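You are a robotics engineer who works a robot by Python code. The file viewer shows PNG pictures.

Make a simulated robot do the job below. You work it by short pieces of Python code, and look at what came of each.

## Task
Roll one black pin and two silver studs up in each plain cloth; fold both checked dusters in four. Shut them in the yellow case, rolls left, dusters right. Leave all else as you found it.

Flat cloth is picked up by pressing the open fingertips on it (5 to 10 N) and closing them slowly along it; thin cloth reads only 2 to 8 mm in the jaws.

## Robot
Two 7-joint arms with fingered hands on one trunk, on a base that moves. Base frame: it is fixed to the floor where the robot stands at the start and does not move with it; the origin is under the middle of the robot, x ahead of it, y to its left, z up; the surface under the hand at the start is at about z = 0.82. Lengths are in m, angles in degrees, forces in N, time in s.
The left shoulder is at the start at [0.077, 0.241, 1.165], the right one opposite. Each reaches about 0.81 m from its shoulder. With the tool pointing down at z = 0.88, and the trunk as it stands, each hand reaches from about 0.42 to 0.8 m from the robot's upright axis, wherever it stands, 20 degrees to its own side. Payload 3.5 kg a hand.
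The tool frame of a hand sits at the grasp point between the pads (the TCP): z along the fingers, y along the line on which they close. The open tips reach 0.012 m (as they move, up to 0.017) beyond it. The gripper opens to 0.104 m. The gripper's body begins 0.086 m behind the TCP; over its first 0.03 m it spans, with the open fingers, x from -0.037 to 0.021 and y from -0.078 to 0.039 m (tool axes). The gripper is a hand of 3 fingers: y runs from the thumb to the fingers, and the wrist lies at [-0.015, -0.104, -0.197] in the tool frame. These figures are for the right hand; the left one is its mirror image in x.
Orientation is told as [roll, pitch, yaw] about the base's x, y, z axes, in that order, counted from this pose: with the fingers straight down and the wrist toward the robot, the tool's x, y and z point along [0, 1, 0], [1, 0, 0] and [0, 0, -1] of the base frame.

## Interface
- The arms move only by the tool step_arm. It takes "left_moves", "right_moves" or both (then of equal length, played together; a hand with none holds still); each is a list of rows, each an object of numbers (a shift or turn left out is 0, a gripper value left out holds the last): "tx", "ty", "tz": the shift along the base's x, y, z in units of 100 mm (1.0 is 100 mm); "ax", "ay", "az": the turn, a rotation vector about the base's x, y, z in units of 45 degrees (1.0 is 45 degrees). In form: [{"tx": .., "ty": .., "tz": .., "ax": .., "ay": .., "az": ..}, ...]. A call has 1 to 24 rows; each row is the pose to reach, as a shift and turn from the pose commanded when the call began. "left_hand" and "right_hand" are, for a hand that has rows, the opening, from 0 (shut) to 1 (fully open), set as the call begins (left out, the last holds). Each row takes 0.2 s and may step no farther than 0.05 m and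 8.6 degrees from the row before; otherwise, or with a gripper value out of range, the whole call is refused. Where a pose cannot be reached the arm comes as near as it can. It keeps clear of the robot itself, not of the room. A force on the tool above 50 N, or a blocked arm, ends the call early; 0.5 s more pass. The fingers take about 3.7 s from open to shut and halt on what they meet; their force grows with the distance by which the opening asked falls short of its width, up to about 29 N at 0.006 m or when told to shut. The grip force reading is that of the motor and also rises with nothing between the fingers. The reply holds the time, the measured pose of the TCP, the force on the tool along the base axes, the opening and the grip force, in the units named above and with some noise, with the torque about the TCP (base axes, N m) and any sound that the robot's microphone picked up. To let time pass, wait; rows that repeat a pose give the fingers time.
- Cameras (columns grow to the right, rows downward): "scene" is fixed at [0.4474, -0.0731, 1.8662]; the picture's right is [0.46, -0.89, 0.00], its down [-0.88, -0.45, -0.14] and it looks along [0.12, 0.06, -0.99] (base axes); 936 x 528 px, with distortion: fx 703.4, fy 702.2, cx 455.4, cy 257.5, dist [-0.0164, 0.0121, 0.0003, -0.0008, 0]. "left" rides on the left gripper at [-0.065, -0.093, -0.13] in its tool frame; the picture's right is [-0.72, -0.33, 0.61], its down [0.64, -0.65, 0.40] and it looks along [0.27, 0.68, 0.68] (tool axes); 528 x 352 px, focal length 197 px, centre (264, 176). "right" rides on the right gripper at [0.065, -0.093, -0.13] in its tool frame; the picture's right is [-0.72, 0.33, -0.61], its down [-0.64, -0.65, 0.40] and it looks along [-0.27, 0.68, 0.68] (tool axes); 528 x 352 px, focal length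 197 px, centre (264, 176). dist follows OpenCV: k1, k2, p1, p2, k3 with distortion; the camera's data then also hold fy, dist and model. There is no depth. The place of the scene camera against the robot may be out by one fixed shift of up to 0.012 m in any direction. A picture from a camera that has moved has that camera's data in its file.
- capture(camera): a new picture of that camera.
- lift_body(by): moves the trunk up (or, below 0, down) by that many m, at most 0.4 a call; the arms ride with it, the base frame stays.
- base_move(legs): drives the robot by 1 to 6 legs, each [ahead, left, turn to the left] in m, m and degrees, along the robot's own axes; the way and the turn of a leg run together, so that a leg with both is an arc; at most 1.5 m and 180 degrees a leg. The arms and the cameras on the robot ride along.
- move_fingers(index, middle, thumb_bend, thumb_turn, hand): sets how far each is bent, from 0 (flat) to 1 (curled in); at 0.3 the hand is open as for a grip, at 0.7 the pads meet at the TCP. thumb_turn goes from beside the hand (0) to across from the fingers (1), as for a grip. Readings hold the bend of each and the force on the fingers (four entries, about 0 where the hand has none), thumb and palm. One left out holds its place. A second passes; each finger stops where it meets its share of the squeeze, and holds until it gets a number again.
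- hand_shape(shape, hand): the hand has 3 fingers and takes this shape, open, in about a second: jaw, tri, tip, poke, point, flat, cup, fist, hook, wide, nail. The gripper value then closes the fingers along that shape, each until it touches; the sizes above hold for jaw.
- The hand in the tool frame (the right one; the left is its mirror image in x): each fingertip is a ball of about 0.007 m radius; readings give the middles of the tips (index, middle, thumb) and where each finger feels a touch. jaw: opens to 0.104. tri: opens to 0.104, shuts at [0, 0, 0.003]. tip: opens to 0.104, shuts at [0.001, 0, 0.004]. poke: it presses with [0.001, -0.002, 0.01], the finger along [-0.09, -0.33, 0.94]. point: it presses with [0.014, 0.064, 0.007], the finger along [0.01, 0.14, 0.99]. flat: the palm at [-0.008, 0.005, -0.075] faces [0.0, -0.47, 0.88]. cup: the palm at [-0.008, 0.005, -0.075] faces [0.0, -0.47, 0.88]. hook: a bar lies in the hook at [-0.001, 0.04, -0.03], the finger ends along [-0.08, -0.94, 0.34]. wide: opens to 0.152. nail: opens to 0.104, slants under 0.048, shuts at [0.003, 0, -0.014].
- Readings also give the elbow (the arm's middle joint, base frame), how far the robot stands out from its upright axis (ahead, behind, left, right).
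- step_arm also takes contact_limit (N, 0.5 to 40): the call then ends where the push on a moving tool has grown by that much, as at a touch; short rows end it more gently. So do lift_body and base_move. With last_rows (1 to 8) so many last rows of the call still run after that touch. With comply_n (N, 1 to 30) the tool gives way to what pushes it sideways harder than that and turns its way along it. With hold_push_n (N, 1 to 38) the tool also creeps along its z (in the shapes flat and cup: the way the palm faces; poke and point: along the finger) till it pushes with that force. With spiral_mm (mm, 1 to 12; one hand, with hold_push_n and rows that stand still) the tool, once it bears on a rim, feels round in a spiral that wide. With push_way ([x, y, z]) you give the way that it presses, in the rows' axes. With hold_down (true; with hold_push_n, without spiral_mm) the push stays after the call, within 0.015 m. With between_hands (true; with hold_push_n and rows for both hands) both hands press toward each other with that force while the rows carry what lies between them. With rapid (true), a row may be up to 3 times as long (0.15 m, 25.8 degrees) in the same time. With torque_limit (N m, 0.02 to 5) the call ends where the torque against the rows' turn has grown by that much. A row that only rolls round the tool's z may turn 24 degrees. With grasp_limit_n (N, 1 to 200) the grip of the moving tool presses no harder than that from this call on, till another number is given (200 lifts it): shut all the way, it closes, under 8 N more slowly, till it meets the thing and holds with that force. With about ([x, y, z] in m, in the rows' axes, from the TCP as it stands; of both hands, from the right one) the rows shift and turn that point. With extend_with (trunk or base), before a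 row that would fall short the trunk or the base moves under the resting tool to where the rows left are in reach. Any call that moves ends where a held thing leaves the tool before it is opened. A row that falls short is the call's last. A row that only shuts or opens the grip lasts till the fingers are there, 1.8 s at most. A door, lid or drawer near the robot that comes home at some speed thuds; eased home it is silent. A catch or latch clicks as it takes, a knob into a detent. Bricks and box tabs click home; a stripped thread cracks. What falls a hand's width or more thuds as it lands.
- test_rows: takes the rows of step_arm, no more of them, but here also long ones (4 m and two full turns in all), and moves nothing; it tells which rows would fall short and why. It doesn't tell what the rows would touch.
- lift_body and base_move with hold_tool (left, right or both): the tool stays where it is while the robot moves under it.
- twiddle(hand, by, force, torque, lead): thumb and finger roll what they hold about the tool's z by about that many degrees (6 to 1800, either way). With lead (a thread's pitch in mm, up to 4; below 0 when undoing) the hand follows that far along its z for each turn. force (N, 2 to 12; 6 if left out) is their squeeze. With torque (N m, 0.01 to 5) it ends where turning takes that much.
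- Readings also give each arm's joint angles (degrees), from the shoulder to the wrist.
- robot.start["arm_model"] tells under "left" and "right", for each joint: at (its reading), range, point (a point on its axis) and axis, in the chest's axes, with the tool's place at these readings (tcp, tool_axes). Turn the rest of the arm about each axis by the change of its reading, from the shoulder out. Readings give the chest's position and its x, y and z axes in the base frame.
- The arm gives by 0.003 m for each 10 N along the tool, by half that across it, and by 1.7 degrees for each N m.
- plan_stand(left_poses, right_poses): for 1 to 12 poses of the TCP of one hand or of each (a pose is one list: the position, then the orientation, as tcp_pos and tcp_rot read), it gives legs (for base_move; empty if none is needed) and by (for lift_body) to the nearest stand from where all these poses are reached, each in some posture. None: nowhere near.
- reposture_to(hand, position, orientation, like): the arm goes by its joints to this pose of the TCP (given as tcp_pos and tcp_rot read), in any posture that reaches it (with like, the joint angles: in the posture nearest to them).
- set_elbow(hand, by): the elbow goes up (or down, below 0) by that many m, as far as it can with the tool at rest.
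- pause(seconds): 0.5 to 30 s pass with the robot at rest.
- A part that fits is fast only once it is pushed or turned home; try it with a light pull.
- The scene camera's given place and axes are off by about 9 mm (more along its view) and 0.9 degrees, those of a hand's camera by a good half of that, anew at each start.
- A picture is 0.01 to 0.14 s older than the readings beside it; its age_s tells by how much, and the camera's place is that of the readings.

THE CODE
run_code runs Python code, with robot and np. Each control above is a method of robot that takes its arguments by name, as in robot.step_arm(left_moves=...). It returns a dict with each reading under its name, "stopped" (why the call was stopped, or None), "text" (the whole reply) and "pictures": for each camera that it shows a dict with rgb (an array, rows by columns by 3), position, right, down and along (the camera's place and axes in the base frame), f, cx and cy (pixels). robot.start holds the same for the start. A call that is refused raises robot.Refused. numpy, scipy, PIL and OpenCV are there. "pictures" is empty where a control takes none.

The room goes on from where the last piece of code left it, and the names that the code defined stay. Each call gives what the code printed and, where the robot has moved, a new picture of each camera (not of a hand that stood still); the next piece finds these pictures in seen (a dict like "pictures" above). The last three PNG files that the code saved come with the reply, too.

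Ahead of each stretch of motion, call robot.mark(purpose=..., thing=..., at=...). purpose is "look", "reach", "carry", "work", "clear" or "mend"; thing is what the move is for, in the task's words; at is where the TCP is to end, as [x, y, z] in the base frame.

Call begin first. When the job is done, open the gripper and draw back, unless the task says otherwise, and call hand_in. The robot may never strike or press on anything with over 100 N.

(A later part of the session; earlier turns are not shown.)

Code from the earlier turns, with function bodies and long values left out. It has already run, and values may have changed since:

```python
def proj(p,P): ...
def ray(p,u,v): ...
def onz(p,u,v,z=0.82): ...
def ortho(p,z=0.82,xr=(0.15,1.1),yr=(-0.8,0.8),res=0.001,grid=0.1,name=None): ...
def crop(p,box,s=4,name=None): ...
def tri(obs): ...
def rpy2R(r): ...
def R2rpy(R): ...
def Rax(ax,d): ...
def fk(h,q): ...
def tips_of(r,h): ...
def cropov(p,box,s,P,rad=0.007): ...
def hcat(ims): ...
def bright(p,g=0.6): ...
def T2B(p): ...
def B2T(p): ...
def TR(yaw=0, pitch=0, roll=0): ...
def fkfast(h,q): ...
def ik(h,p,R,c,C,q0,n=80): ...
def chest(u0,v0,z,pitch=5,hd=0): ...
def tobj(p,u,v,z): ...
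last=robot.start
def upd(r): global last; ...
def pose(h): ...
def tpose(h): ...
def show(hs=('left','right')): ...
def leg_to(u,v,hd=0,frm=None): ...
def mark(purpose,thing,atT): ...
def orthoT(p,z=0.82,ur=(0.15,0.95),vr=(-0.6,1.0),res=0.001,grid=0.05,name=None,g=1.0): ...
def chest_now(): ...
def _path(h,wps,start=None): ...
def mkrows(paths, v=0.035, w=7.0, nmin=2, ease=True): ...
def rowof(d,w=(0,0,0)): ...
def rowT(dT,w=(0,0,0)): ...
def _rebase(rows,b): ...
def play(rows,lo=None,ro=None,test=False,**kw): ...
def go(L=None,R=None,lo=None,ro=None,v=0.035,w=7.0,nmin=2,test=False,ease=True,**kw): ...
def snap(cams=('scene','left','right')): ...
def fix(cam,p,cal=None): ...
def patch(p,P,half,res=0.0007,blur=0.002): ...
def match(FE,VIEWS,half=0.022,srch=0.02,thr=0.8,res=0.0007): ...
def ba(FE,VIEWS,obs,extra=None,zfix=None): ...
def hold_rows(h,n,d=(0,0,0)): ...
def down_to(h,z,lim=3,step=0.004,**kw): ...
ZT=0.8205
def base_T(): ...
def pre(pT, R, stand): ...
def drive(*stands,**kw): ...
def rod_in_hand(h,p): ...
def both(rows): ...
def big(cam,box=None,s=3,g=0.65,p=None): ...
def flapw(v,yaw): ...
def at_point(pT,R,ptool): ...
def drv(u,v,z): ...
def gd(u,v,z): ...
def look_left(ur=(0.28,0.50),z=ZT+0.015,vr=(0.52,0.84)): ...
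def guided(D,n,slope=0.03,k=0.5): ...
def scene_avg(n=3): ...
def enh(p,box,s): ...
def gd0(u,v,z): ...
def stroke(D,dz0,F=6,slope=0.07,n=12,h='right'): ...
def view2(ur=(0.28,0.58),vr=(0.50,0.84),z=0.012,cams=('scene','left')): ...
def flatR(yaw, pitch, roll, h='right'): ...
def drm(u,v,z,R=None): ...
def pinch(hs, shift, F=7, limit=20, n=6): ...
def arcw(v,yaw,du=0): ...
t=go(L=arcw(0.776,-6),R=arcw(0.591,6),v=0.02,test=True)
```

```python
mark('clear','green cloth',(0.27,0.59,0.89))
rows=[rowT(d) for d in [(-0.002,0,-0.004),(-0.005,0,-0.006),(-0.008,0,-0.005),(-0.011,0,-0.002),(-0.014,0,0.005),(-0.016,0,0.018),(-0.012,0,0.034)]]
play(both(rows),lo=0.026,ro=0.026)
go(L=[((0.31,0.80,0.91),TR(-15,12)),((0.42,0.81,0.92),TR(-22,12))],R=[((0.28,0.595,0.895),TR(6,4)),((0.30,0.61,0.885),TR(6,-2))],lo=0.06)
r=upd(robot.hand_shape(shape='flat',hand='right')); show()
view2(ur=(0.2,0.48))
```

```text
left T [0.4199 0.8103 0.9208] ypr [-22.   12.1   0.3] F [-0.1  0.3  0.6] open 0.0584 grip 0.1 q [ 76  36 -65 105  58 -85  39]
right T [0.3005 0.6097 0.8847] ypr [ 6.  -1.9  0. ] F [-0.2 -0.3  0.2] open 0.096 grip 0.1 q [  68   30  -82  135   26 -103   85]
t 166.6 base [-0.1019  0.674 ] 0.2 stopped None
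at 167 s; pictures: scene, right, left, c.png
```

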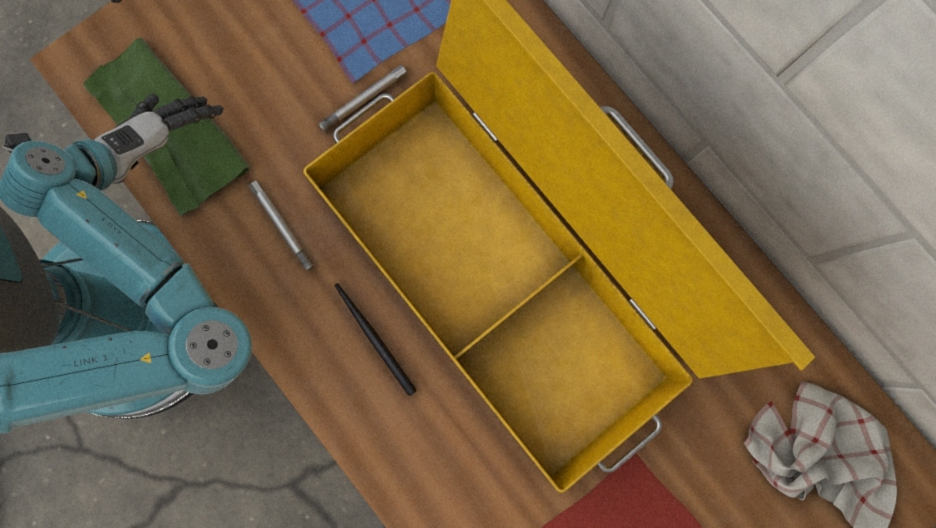

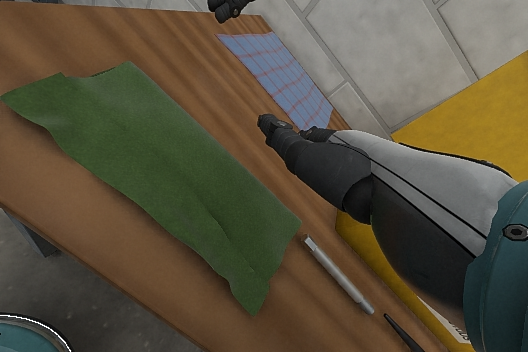

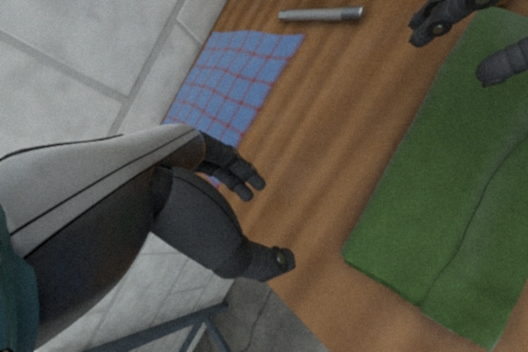

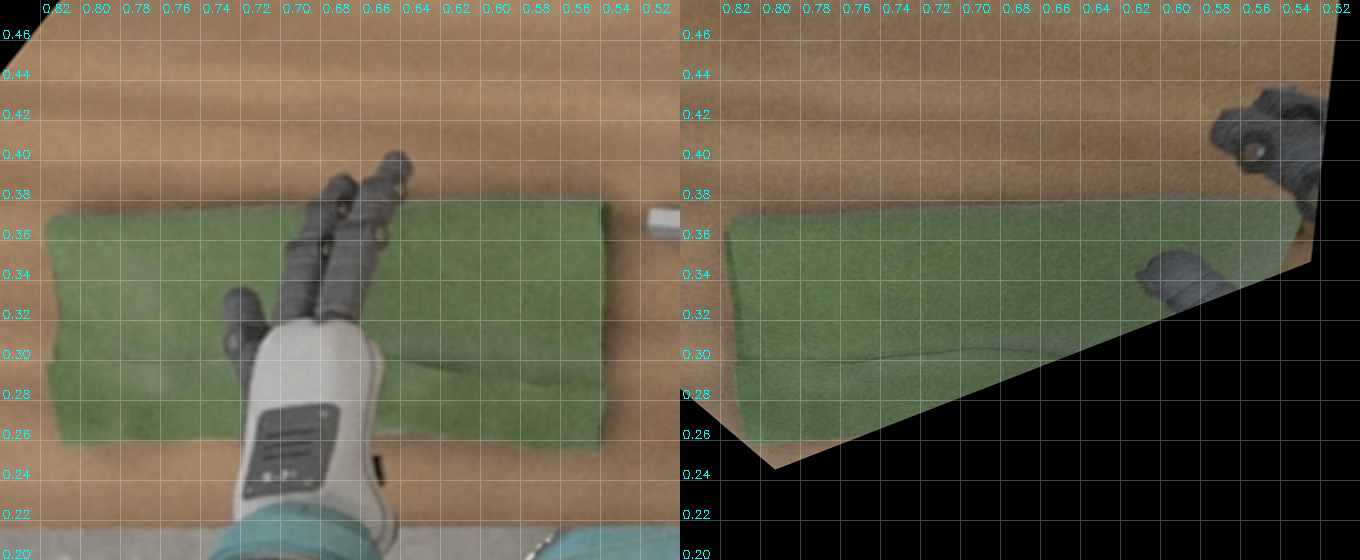

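```python
def roll_stroke(u0,v,D,ztop,F=6,R=None,via=None):
    w=(via or [])+[drm(u0,v,ztop+0.016,R)]
    go(R=w,v=0.03)
    p,_=tpose('right'); down_to('right',p[2]-0.022,lim=4,step=0.003); print('touch',B2T(tips_of(last,'right'))[1])
    n=max(4,int(D/0.006))
    rows=[rowT((0,0,-0.001))]*2+[rowT((d,0,-0.001-d*0.06)) for d in np.linspace(D/n,D,n)]
    play({'right':rows},hold_push_n=F); show(['right']); print(B2T(tips_of(last,'right'))[1],B2T(last['right_wrist_torque']))
mark('work','green cloth: roll',drm(0.455,0.68,0.84)[0])
roll_stroke(0.376,0.675,0.08,0.840,via=[drm(0.385,0.655,0.88,flatR(8,-14,8))])
view2(ur=(0.24,0.52))
```

```text
STOPPED: stopped in row 8 (right hand): the force on the tool changed by as much as was asked; the commanded pose now lies on the row's line, as far along as the tool got
touch [0.3764 0.6752 0.8399]
right T [0.3614 0.6907 0.7724] ypr [  0.9 -22.7  15.4] F [-2.7 -0.6  7.2] open 0.0 grip 0.2 q [ 55  22 -97 108 -19 -75 106]
t 174.2 base [-0.102   0.6739] 0.2 stopped None
[0.4535 0.6769 0.8273] [ 0.0487 -0.0114  0.1   ]
at 174 s; pictures: scene, right, c.png
```

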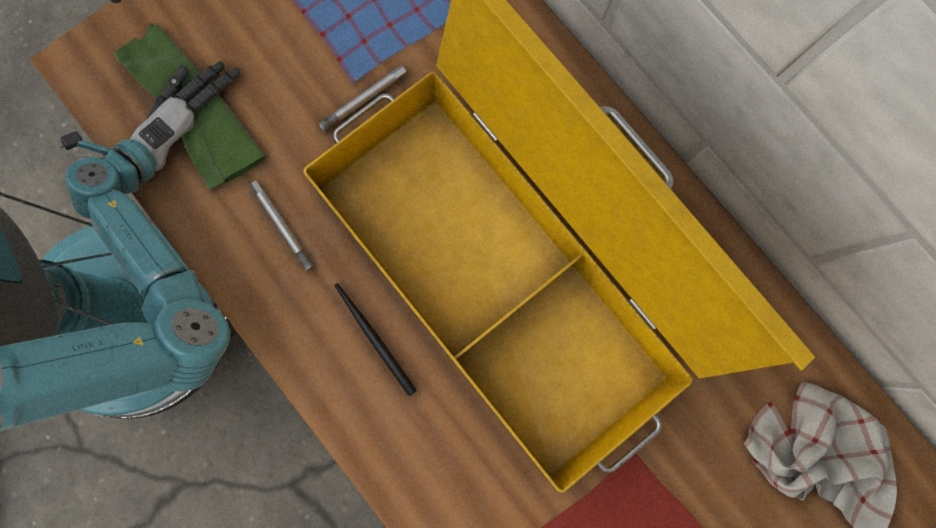

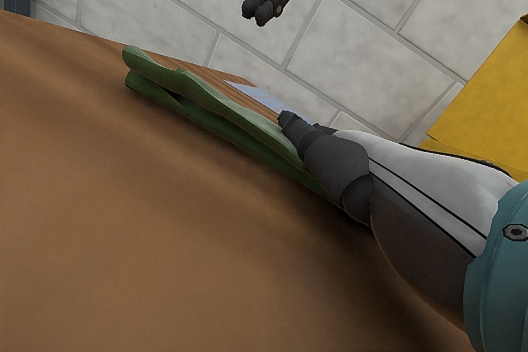

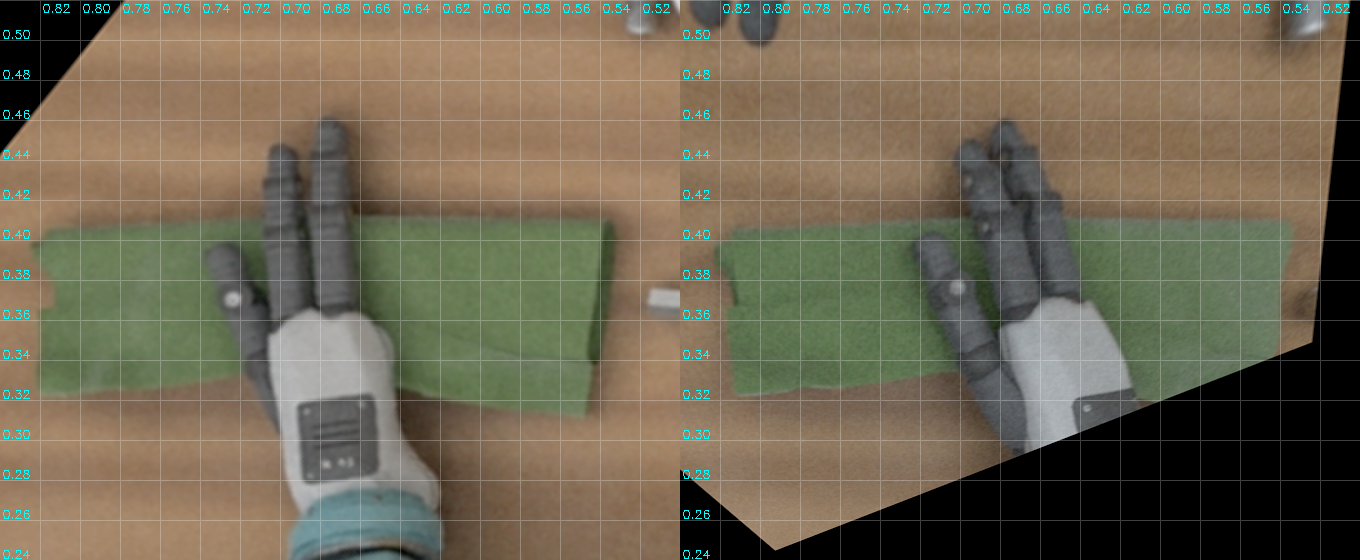

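```python
RB=flatR(6,-6,2)
p,_=tpose('right'); Rn=pose('right')[1]
Rw=[(p+[0,0,0.022],Rn),drm(0.39,0.672,0.868,flatR(7,-12,6)),drm(0.366,0.672,0.853,RB)]
Rw2=[drm(0.345,0.672,0.841,RB),drm(0.328,0.672,0.8305,RB),drm(0.292,0.672,0.8295,RB)]
t=go(R=Rw+Rw2,test=True)
if 'every row' in t:
    mark('work','green cloth: brush the hem open',Rw2[-1][0])
    go(R=Rw,v=0.03)
    p,_=tpose('right'); down_to('right',p[2]-0.012,lim=3,step=0.002); show(['right']); print(B2T(tips_of(last,'right')))
    view2(ur=(0.24,0.46))
```

```text
8 rows: right hand would fall short: row 6, 7, 8 (row 6: the arm would meet the robot's body; short by 0.036 m and 0.0 degrees; the last pose is in reach with the trunk moved by 0.1 m; with extend_with the robot looks for a place from which the rows are in reach)
right fingertips at the last pose, as now bent (base frame): [[0.536, 0.521, 0.83], [0.538, 0.496, 0.825], [0.505, 0.561, 0.85]]
at 174 s; pictures: scene
```

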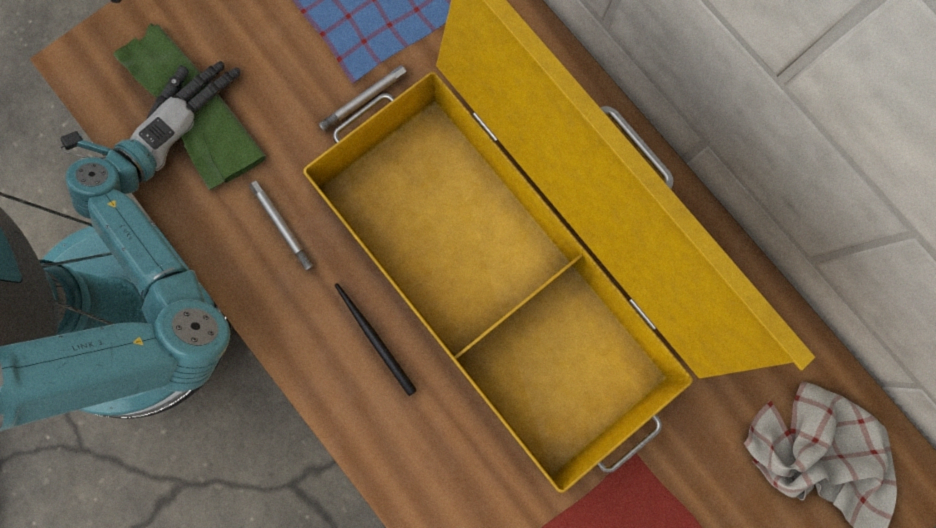

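```python
MID0=np.array([-0.0108,0.1042,-0.0175])
def drf(u,v,z,R): return at_point((u,v,z),R,MID0)
RB=flatR(6,14,0)
p,_=tpose('right'); Rn=pose('right')[1]
Rw=[(p+[0,0,0.022],Rn),drf(0.40,0.672,0.866,flatR(7,-4,6)),drf(0.366,0.675,0.853,RB)]
Rw2=[drf(0.345,0.675,0.841,RB),drf(0.328,0.675,0.8305,RB),drf(0.292,0.675,0.8295,RB)]
t=go(R=Rw+Rw2,test=True)
if 'every row' in t:
    mark('work','green cloth: brush the hem open',Rw2[-1][0])
    go(R=Rw,v=0.03)
    p,_=tpose('right'); down_to('right',p[2]-0.014,lim=3,step=0.002); show(['right']); print(B2T(tips_of(last,'right')))
    view2(ur=(0.24,0.46))
```

```text
11 rows: right hand would fall short: row 11 (row 11: the arm would meet the robot's body; short by 0.006 m and 0.0 degrees; the last pose is in reach with the trunk moved by 0.05 m; with extend_with the robot looks for a place from which the rows are in reach)
right fingertips at the last pose, as now bent (base frame): [[0.541, 0.523, 0.834], [0.542, 0.499, 0.827], [0.518, 0.561, 0.866]]
at 174 s; pictures: scene
```

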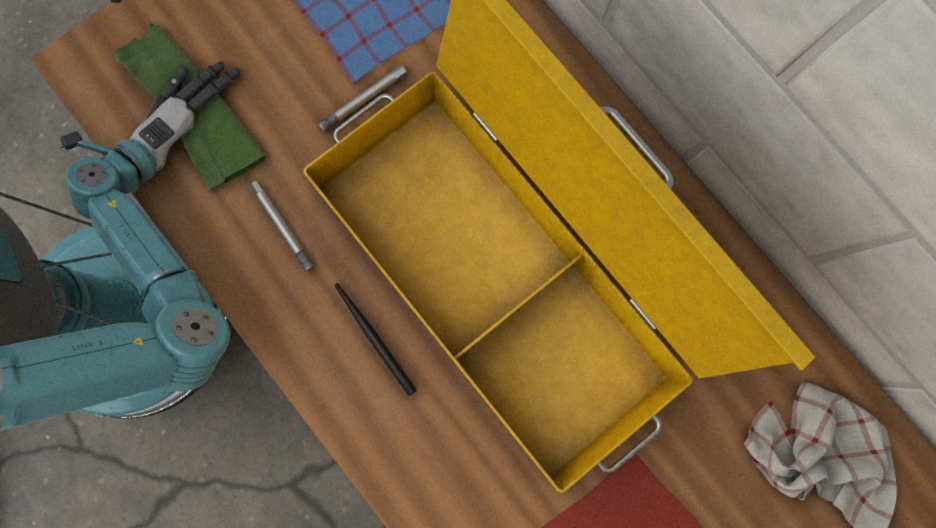

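```python
RB=flatR(8,22,0)
Rw=[(p+[0,0,0.022],Rn),drf(0.40,0.672,0.866,flatR(7,0,6)),drf(0.366,0.678,0.853,RB)]
Rw2=[drf(0.345,0.678,0.841,RB),drf(0.328,0.678,0.8305,RB),drf(0.292,0.678,0.8295,RB)]
t=go(R=Rw+Rw2,test=True)
if 'every row' in t:
    mark('work','green cloth: brush the hem open',Rw2[-1][0])
    go(R=Rw,v=0.03); view2(ur=(0.24,0.46))
    p,_=tpose('right'); down_to('right',p[2]-0.014,lim=3,step=0.002); show(['right']); print(B2T(tips_of(last,'right')))
```

```text
13 rows: every row is in reach
right fingertips at the last pose, as now bent (base frame): [[0.542, 0.526, 0.835], [0.543, 0.502, 0.827], [0.523, 0.561, 0.871]]
STOPPED: stopped in row 7 (right hand): the force on the tool changed by as much as was asked; the commanded pose now lies on the row's line, as far along as the tool got
right T [0.2642 0.6741 0.8653] ypr [ 8.1 22.  -0.1] F [0.5 0.3 1.4] open 0.096 grip 0.0 q [  73   16  -81  116   53 -101   85]
t 178.7 base [-0.1019  0.674 ] 0.2 stopped stopped in row 7 (right hand): the force on the tool changed by as much as was asked; the commanded pose now lies on the row's line, as far along as the tool got
[[0.3591 0.6999 0.8515]
 [0.3711 0.6783 0.8435]
 [0.3271 0.7242 0.8884]]
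at 179 s; pictures: scene, right, c.png
```

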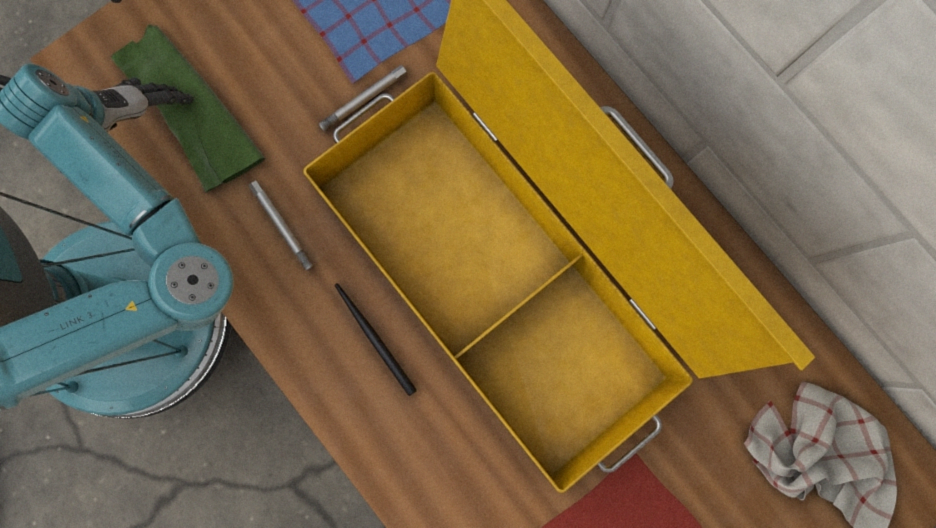

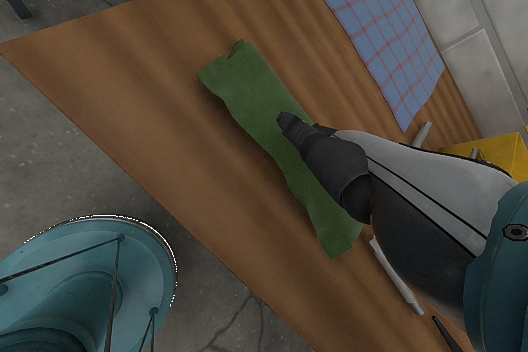

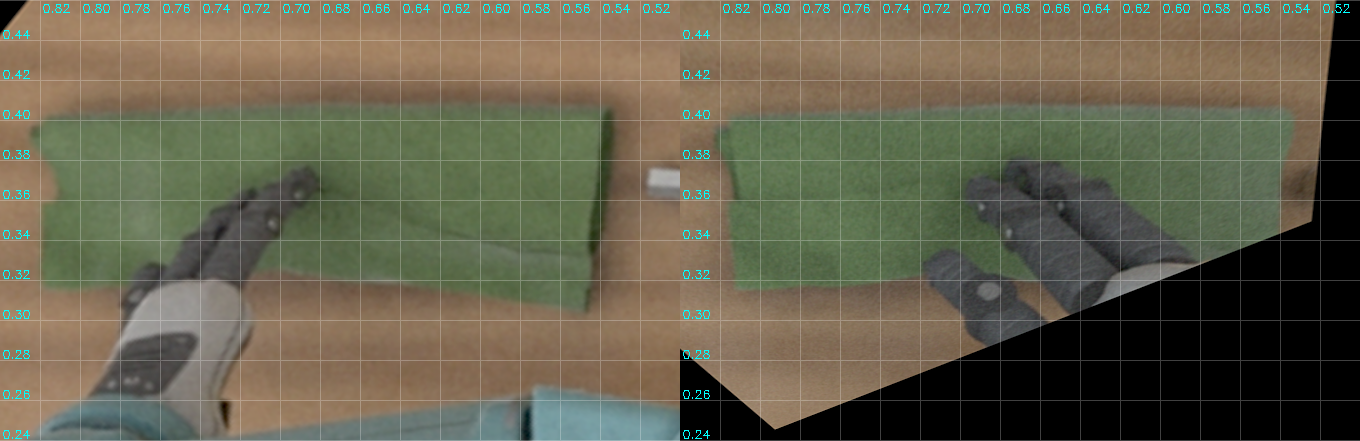

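```python
Rw2=[drf(0.358,0.678,0.8435,RB),drf(0.350,0.678,0.8415,RB),drf(0.338,0.678,0.835,RB),drf(0.326,0.678,0.8285,RB),drf(0.292,0.678,0.8275,RB)]
go(R=Rw2,v=0.007); show(['right'])
go(R=[drf(0.29,0.678,0.85,RB),drf(0.33,0.675,0.885,flatR(8,10,4))],v=0.025)
view2(ur=(0.24,0.46))
```

```text
right T [0.1879 0.6743 0.8507] ypr [ 7.9 22.1 -0.1] F [0.6 0.3 0.5] open 0.096 grip 0.1 q [  78   14  -94  128   54 -100  104]
t 181.9 base [-0.102   0.6739] 0.2 stopped None
at 184 s; pictures: scene, right, c.png
```

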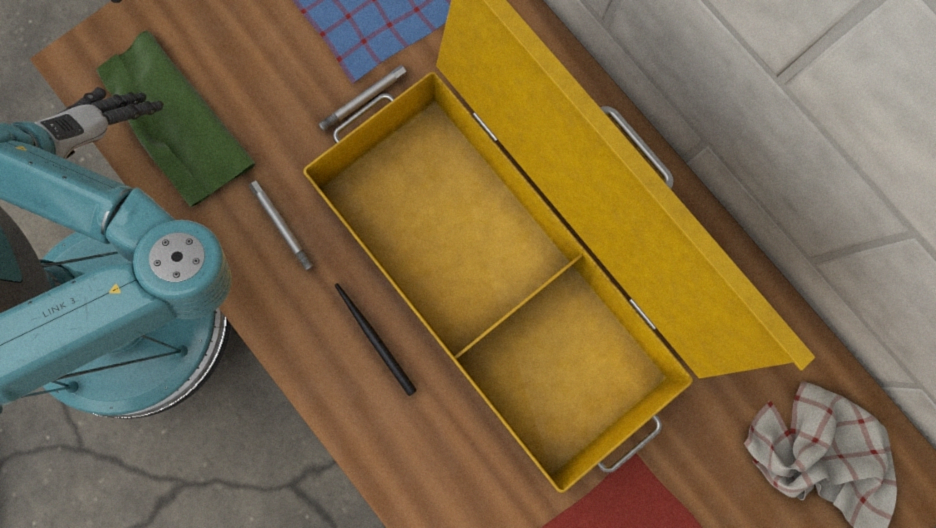

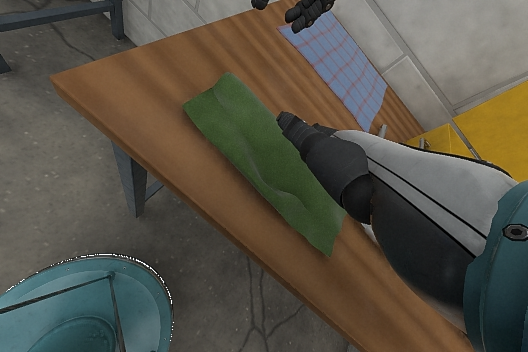

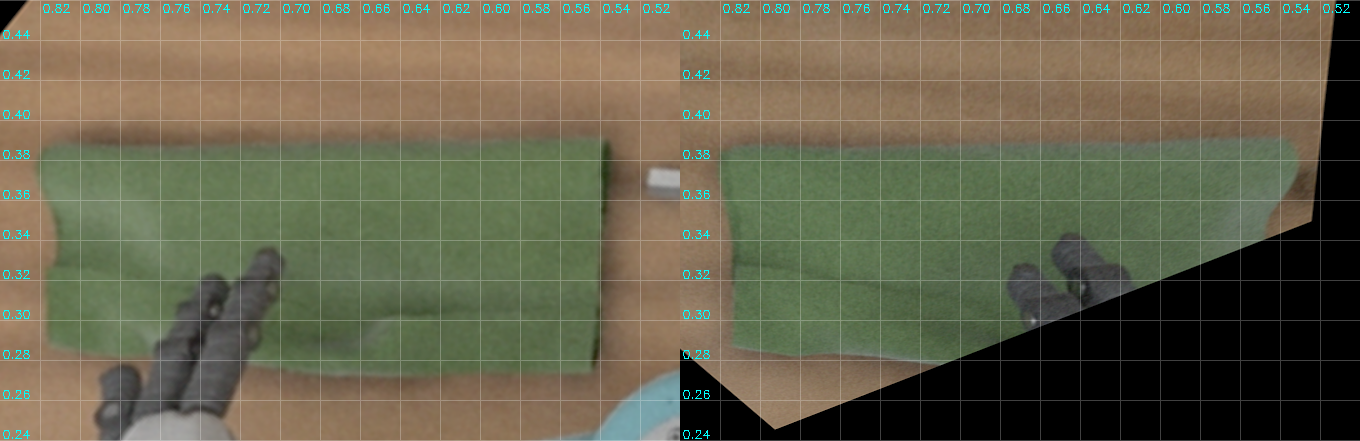

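```python
mark('mend','green cloth: open the hem',drf(0.305,0.68,0.831,RB)[0])
S=snap(('right',)); big('right',(150,50,380,280),5,p=S['right']).save('a.png')
drive((-0.17,0.675,0)); show()
go(R=[drf(0.308,0.68,0.865,RB)],L=[((0.42,0.86,0.93),TR(-25,12))],v=0.03)
view2(ur=(0.22,0.44))
```

```text
left T [0.353  0.8101 0.9206] ypr [-22.2  12.1   0.3] F [ 0.4 -0.7  0.7] open 0.0584 grip 0.1 q [ 76  36 -65 105  58 -85  39]
right T [0.1561 0.6757 0.8864] ypr [ 5.8 10.4  3.3] F [0.2 0.1 0. ] open 0.096 grip 0.1 q [  85   15  -95  133   48 -100  110]
t 185.1 base [-0.1688  0.6775] -0.7 stopped None
at 187 s; pictures: scene, right, left, a.png, c.png
```

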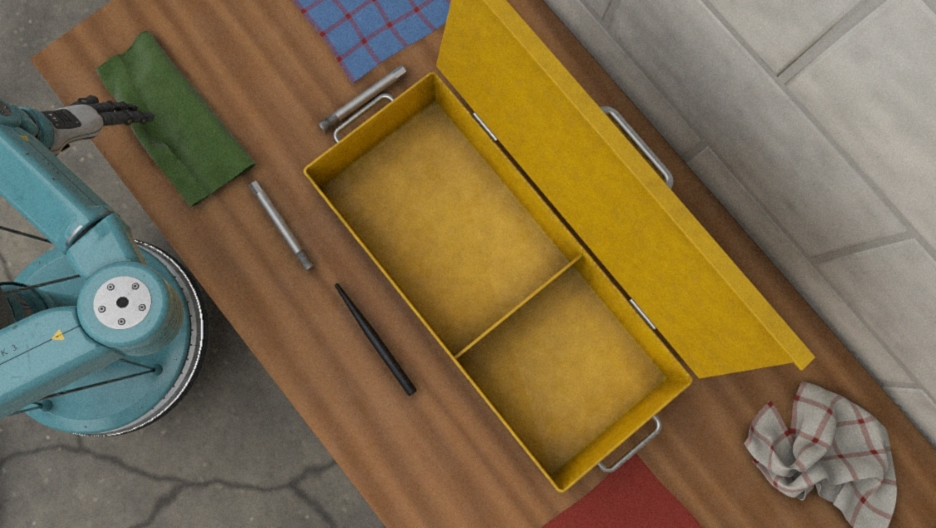

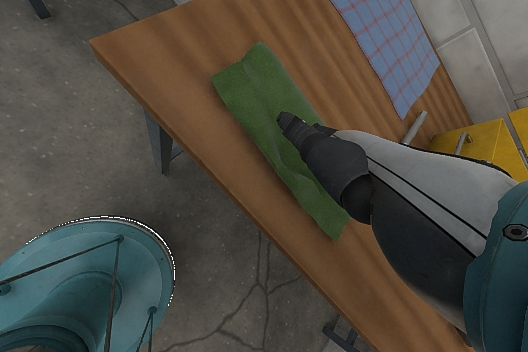

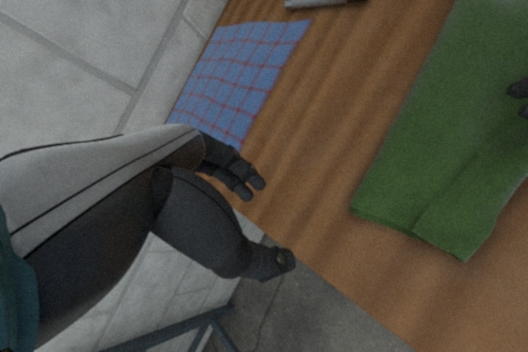

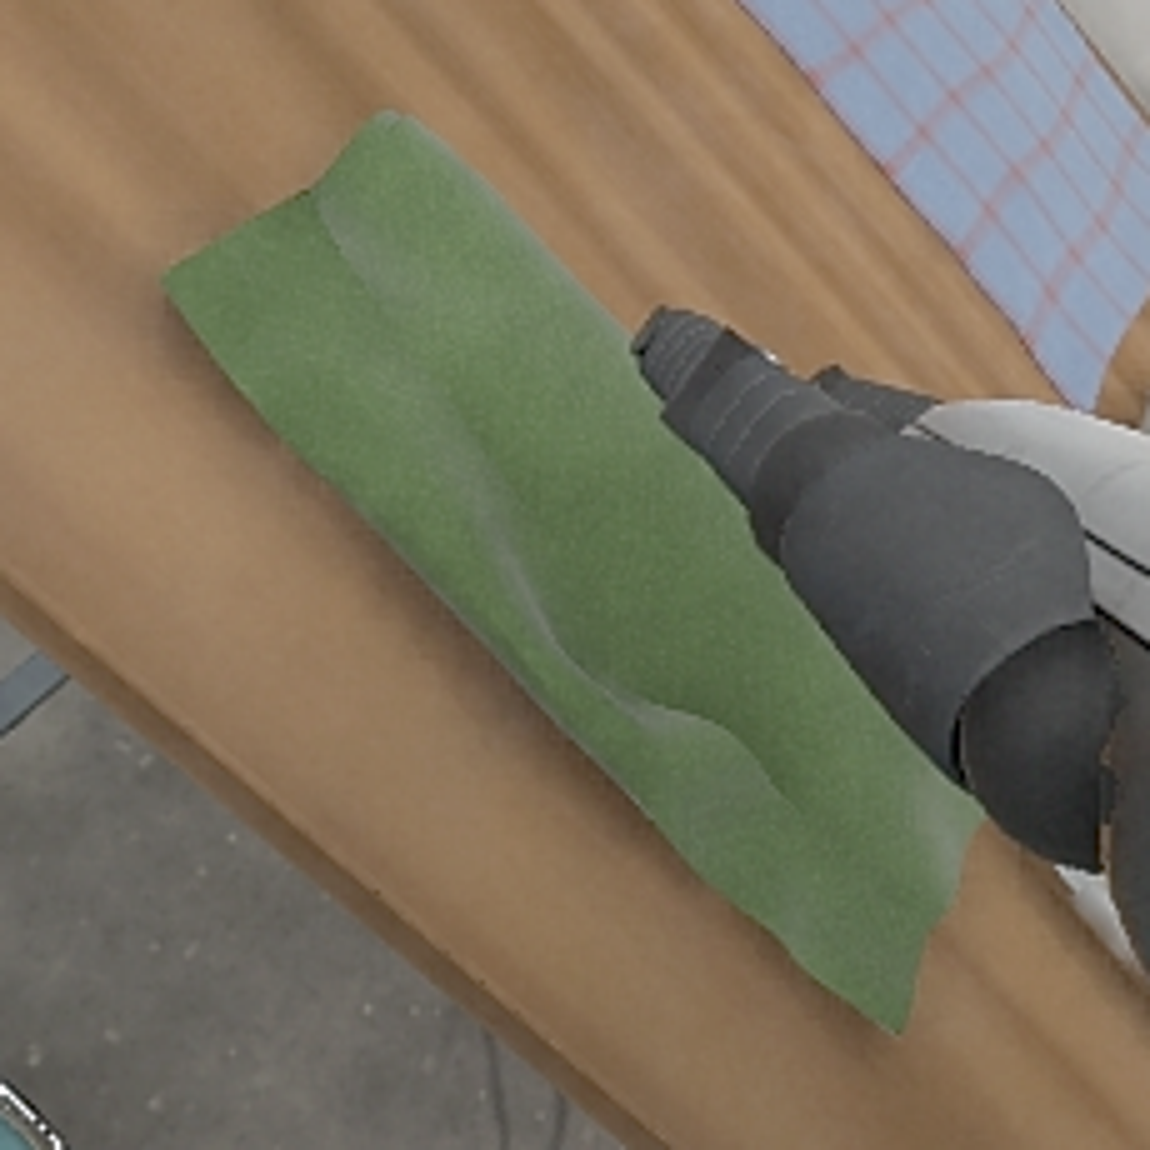

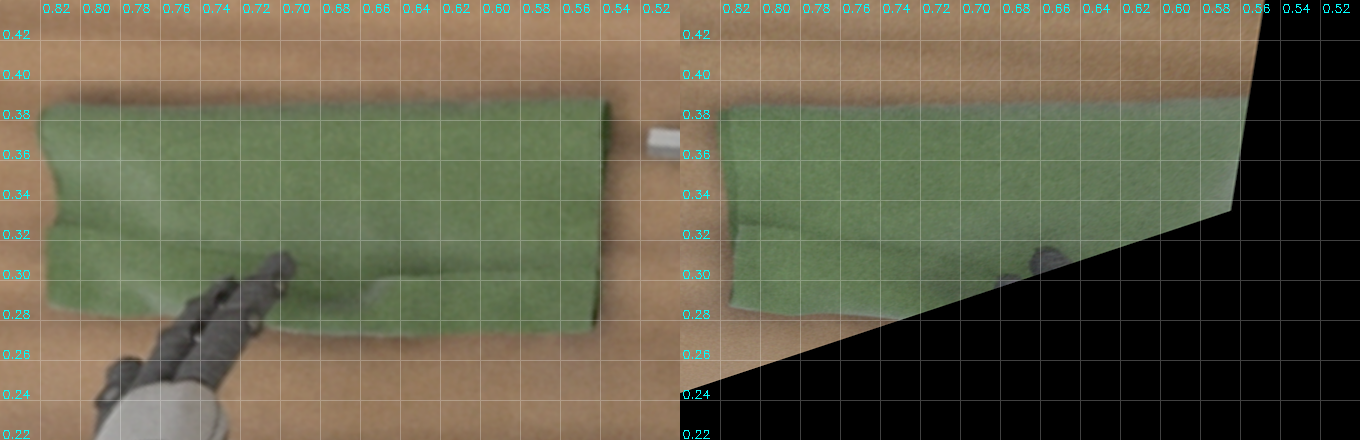

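```python
IDX0=np.array([0.0121,0.0936,-0.0223])
RP=flatR(0,22,-20); print(B2T(RP@(IDX0-MID0)))
zz=0.8305
W1=[drf(0.312,0.668,0.85,RP),drf(0.312,0.668,0.832,RP),drf(0.288,0.668,zz,RP),drf(0.292,0.72,zz,RP),drf(0.298,0.795,zz,RP),drf(0.272,0.795,zz,RP),drf(0.266,0.70,zz,RP),drf(0.272,0.64,zz,RP),drf(0.274,0.535,zz,RP),drf(0.25,0.535,zz+0.001,RP),drf(0.26,0.56,0.88,RP)]
t=go(R=W1,v=0.016,test=True)
if 'every row' in t:
    mark('mend','green cloth: open the hem',W1[-2][0])
    go(R=W1,v=0.016); show(['right']); view2(ur=(0.2,0.44))
```

```text
[-0.014   0.0213  0.0034]
38 rows: every row is in reach
right fingertips at the last pose, as now bent (base frame): [[0.462, 0.433, 0.884], [0.466, 0.408, 0.88], [0.44, 0.473, 0.914]]
right T [0.1573 0.548  0.9026] ypr [ 10.3  23.2 -13.7] F [-0.3  0.1 -0.6] open 0.096 grip 0.0 q [  94   32  -95  137   68 -100   87]
t 195.1 base [-0.1692  0.6774] -0.7 stopped None
at 195 s; pictures: scene, right, c.png
```

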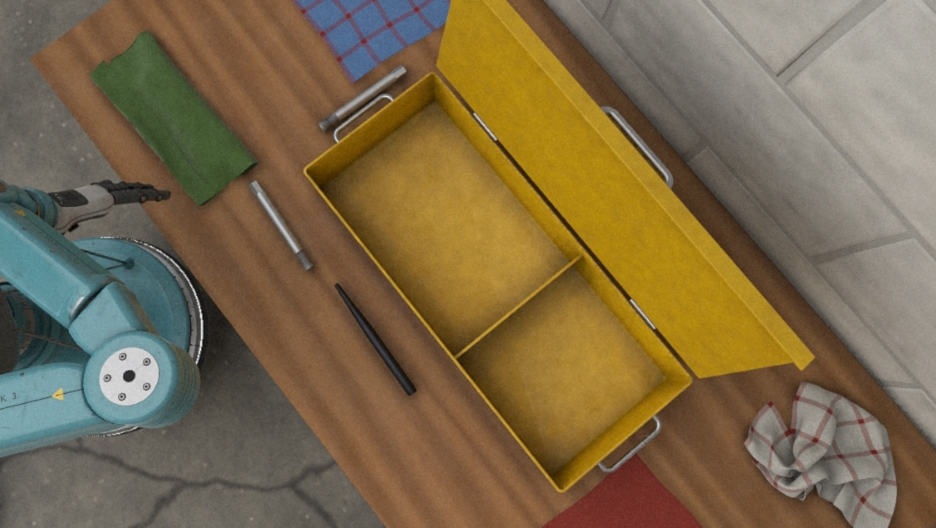

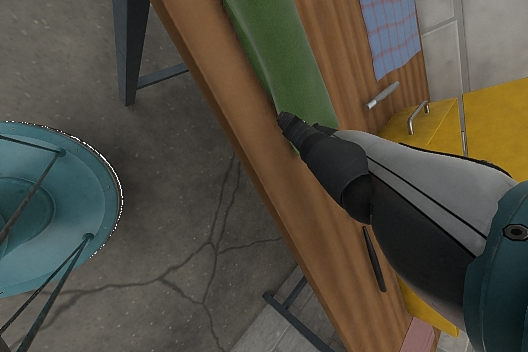

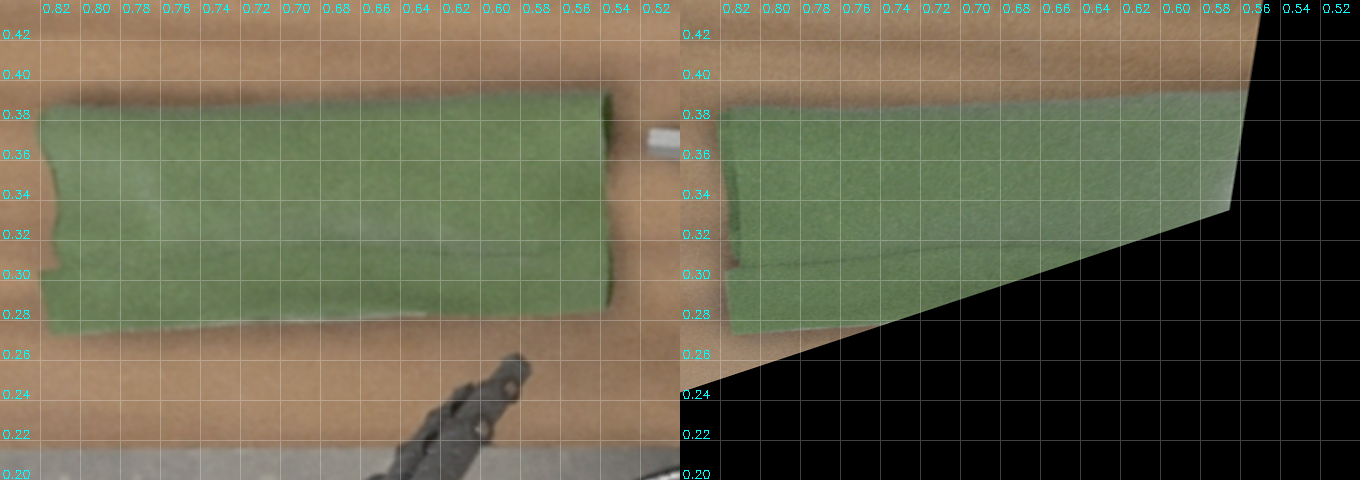

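```python
mark('reach','green roll',(0.362,0.673,0.833))
Lw=[((0.37,0.70,0.89),TR(-4,3)),((0.3625,0.673,0.865),TR(1.5,0)),((0.3625,0.673,0.840),TR(1.5,-1))]
Rw=[drf(0.29,0.52,0.90,flatR(8,5,0)),drf(0.33,0.50,0.91,flatR(10,-8,6)),drf(0.34,0.50,0.91,flatR(10,-12,8))]
t=go(L=Lw,R=Rw,test=True)
if 'every row' in t:
    go(L=Lw,R=Rw,lo=0.063,v=0.03)
    down_to('left',0.829,lim=4,step=0.003); show(['left']); print(B2T(tips_of(last,'left')))
    play(hold_rows('left',8),lo=0,grasp_limit_n=25); show(['left']); print(B2T(tips_of(last,'left')))
    S=snap(('left','right')); hcat([big('right',(0,0,330,260),2,p=S['right']),big('left',(180,60,510,340),2,p=S['left'])]).save('a.png')
```

```text
10 rows: right hand would fall short: row 5, 6, 7, 8, 9, 10 (row 5: joint 4 at its end (1 is at the shoulder); short by 0.012 m and 6.0 degrees; the last pose is in reach with the trunk moved by 0.05 m; with extend_with the robot looks for a place from which the rows are in reach)
left fingertips at the last pose, as now bent (base frame): [[0.635, 0.451, 0.837], [0.641, 0.466, 0.837], [0.568, 0.485, 0.836]]
right fingertips at the last pose, as now bent (base frame): [[0.51, 0.345, 0.918], [0.514, 0.32, 0.912], [0.475, 0.382, 0.936]]
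at 195 s; pictures: scene
```

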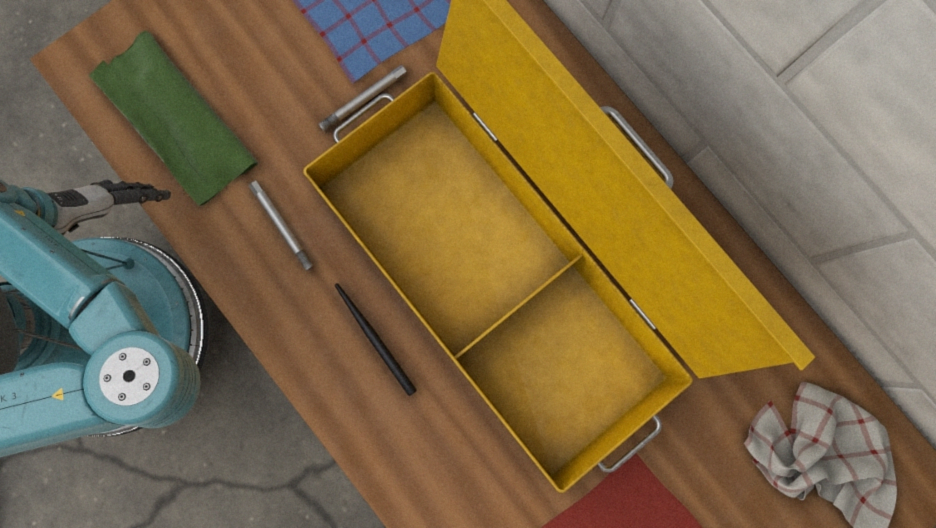

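```python
Rw=[drf(0.31,0.53,0.895,flatR(8,10,0)),drf(0.37,0.515,0.90,flatR(12,0,6)),drf(0.39,0.515,0.90,flatR(14,-5,8))]
t=go(L=Lw,R=Rw,test=True)
if 'every row' in t:
    go(L=Lw,R=Rw,lo=0.063,v=0.03)
    down_to('left',0.829,lim=4,step=0.003); show(['left']); print(B2T(tips_of(last,'left')))
    play(hold_rows('left',8),lo=0,grasp_limit_n=25); show(['left']); print(B2T(tips_of(last,'left')))
    S=snap(('left','right')); hcat([big('right',(0,0,330,260),2,p=S['right']),big('left',(180,60,510,340),2,p=S['left'])]).save('a.png')
```

```text
10 rows: every row is in reach
left fingertips at the last pose, as now bent (base frame): [[0.635, 0.451, 0.837], [0.641, 0.466, 0.837], [0.568, 0.485, 0.836]]
right fingertips at the last pose, as now bent (base frame): [[0.561, 0.338, 0.909], [0.566, 0.314, 0.902], [0.526, 0.373, 0.932]]
STOPPED: stopped in row 4 (left hand): the force on the tool changed by as much as was asked; the commanded pose now lies on the row's line, as far along as the tool got
left T [0.3626 0.6725 0.8337] ypr [ 1.4 -0.8 -0. ] F [0.1 0.2 3.4] open 0.0619 grip 0.0 q [ 68  12 -78  94  23 -88  78]
t 199.3 base [-0.1692  0.6774] -0.7 stopped stopped in row 4 (left hand): the force on the tool changed by as much as was asked; the commanded pose now lies on the row's line, as far along as the tool got
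[[0.4006 0.668  0.8303]
 [0.4008 0.6847 0.83  ]
 [0.3229 0.6712 0.8308]]
left T [0.3639 0.6724 0.8356] ypr [ 1.5 -1.2 -0.1] F [ 1.8 -0.4  5.1] open 0.0347 grip 24.8 q [ 68  12 -78  94  23 -88  78]
t 203.0 base [-0.1692  0.6774] -0.7 stopped None
[[0.384  0.6661 0.8313]
 [0.3834 0.6838 0.8313]
 [0.3232 0.671  0.8322]]
at 203 s; pictures: scene, right, left, a.png
```

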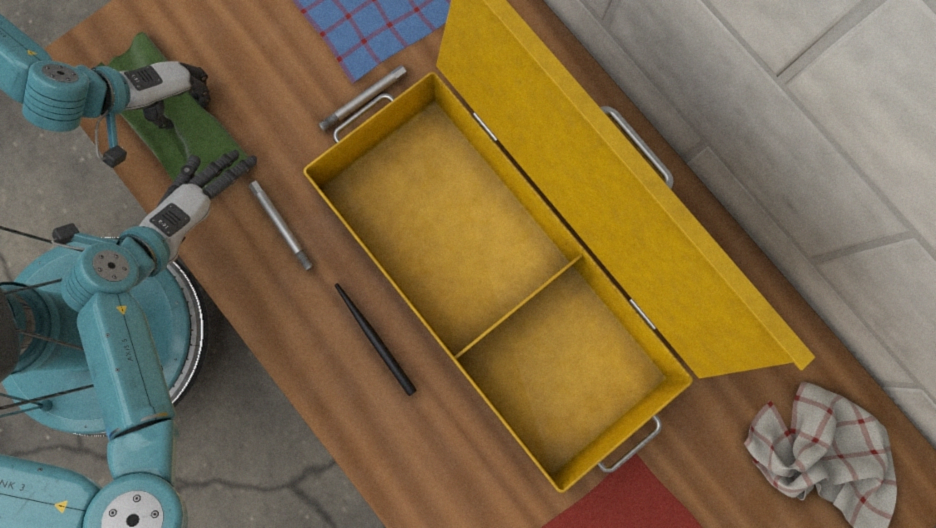

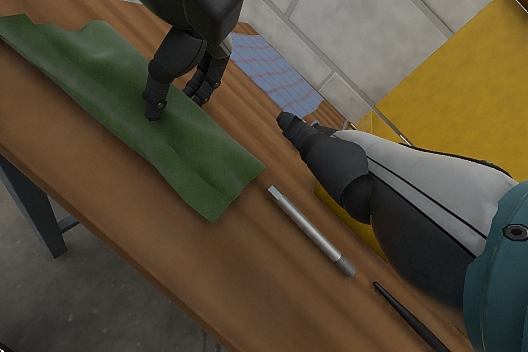

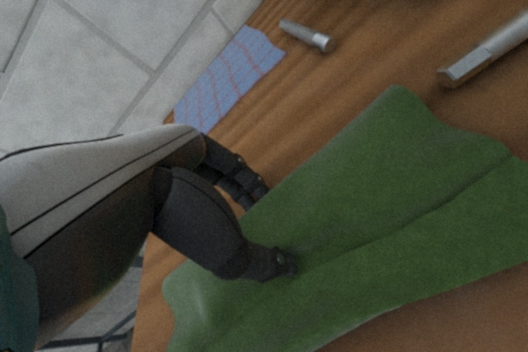

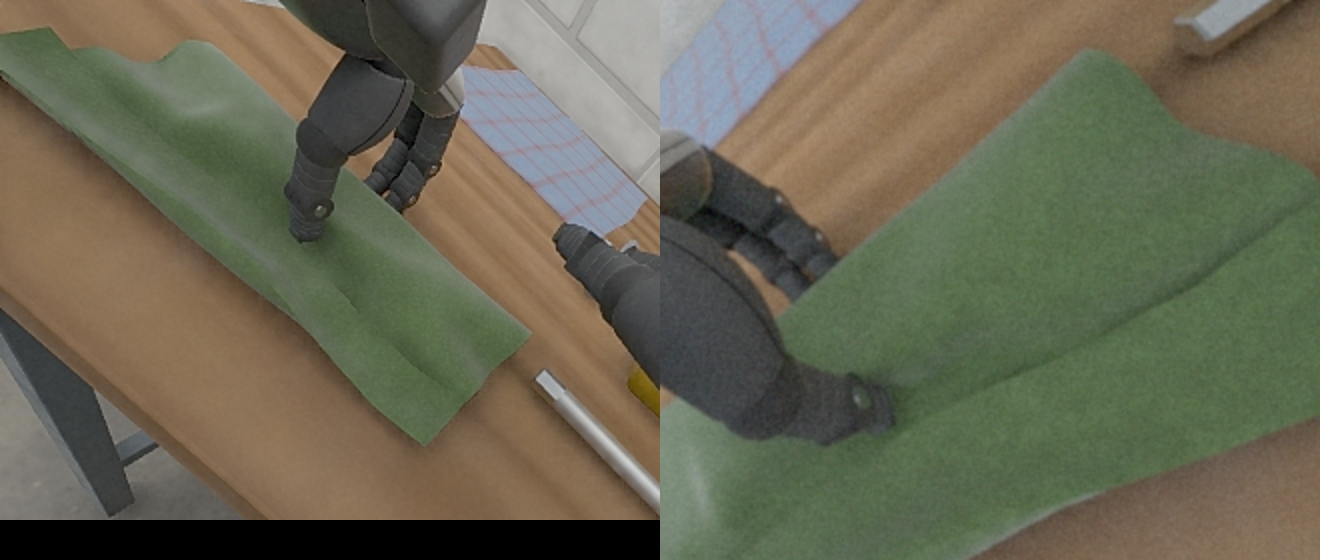

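```python
mark('carry','green roll: let the tail hang',(0.37,0.673,0.95))
play({'left':[rowT((0,0,d)) for d in (0.002,0.005,0.008,0.011,0.013,0.013,0.013)]}); show(['left']); print(last.get('left_mean force'),B2T(last['left_wrist_torque']),B2T(tips_of(last,'left')))
S=snap(('left','right')); hcat([big('right',(0,0,330,260),2,p=S['right']),big('left',(180,60,510,340),2,p=S['left'])]).save('a.png')
```

```text
left T [0.3644 0.6728 0.8482] ypr [ 1.5 -1.1  0. ] F [2.3 0.2 5.1] open 0.001 grip 24.7 q [ 69  12 -77  95  24 -89  77]
t 204.9 base [-0.1692  0.6774] -0.7 stopped None
[0.74, -1.01, 3.92] [ 0.0411  0.1054 -0.02  ] [[0.3625 0.6671 0.8439]
 [0.3647 0.6801 0.8452]
 [0.3482 0.6722 0.8471]]
at 205 s; pictures: scene, left, a.png
```

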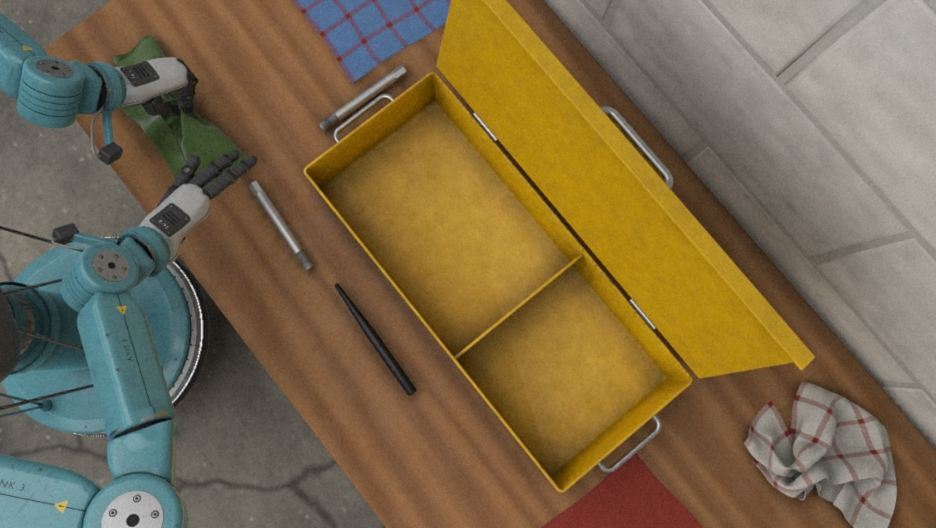

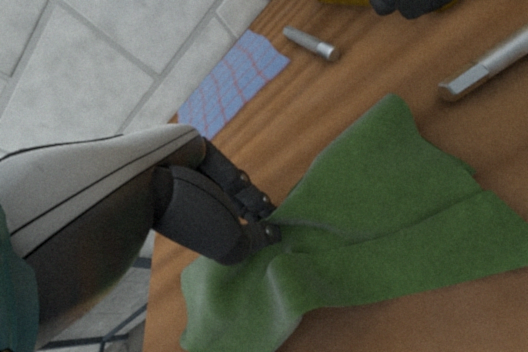

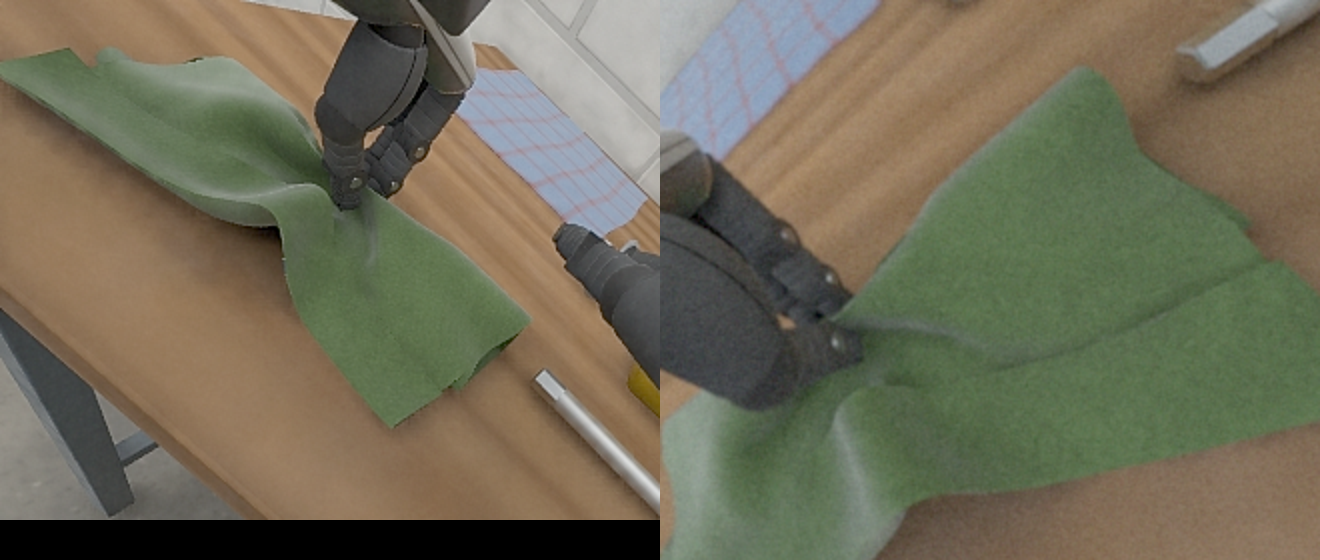

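```python
play({'left':[rowT((-0.003*d/0.026,0,d)) for d in (0.003,0.007,0.011,0.015,0.019,0.023,0.026,0.026,0.026)]}); show(['left']); print(last.get('left_mean force'),B2T(last['left_wrist_torque']),last['left_fingertips'])
S=snap(('left','right')); hcat([big('right',(0,0,330,260),2,p=S['right']),big('left',(150,60,510,352),2,p=S['left'])]).save('a.png')
```

```text
left T [0.3608 0.6733 0.8722] ypr [ 1.4 -1.   0.1] F [-0.6  0.2 -5.1] open 0.0 grip 25.0 q [ 71  12 -76  98  26 -93  76]
t 207.2 base [-0.1692  0.6774] -0.7 stopped None
[-0.69, 0.07, -4.92] [ 0.0293 -0.0418 -0.03  ] [[-0.0057, -0.0021, 0.0043], [0.0125, 0.0003, 0.0044], [0.0006, -0.0149, 0.0016]]
at 207 s; pictures: scene, left, a.png
```

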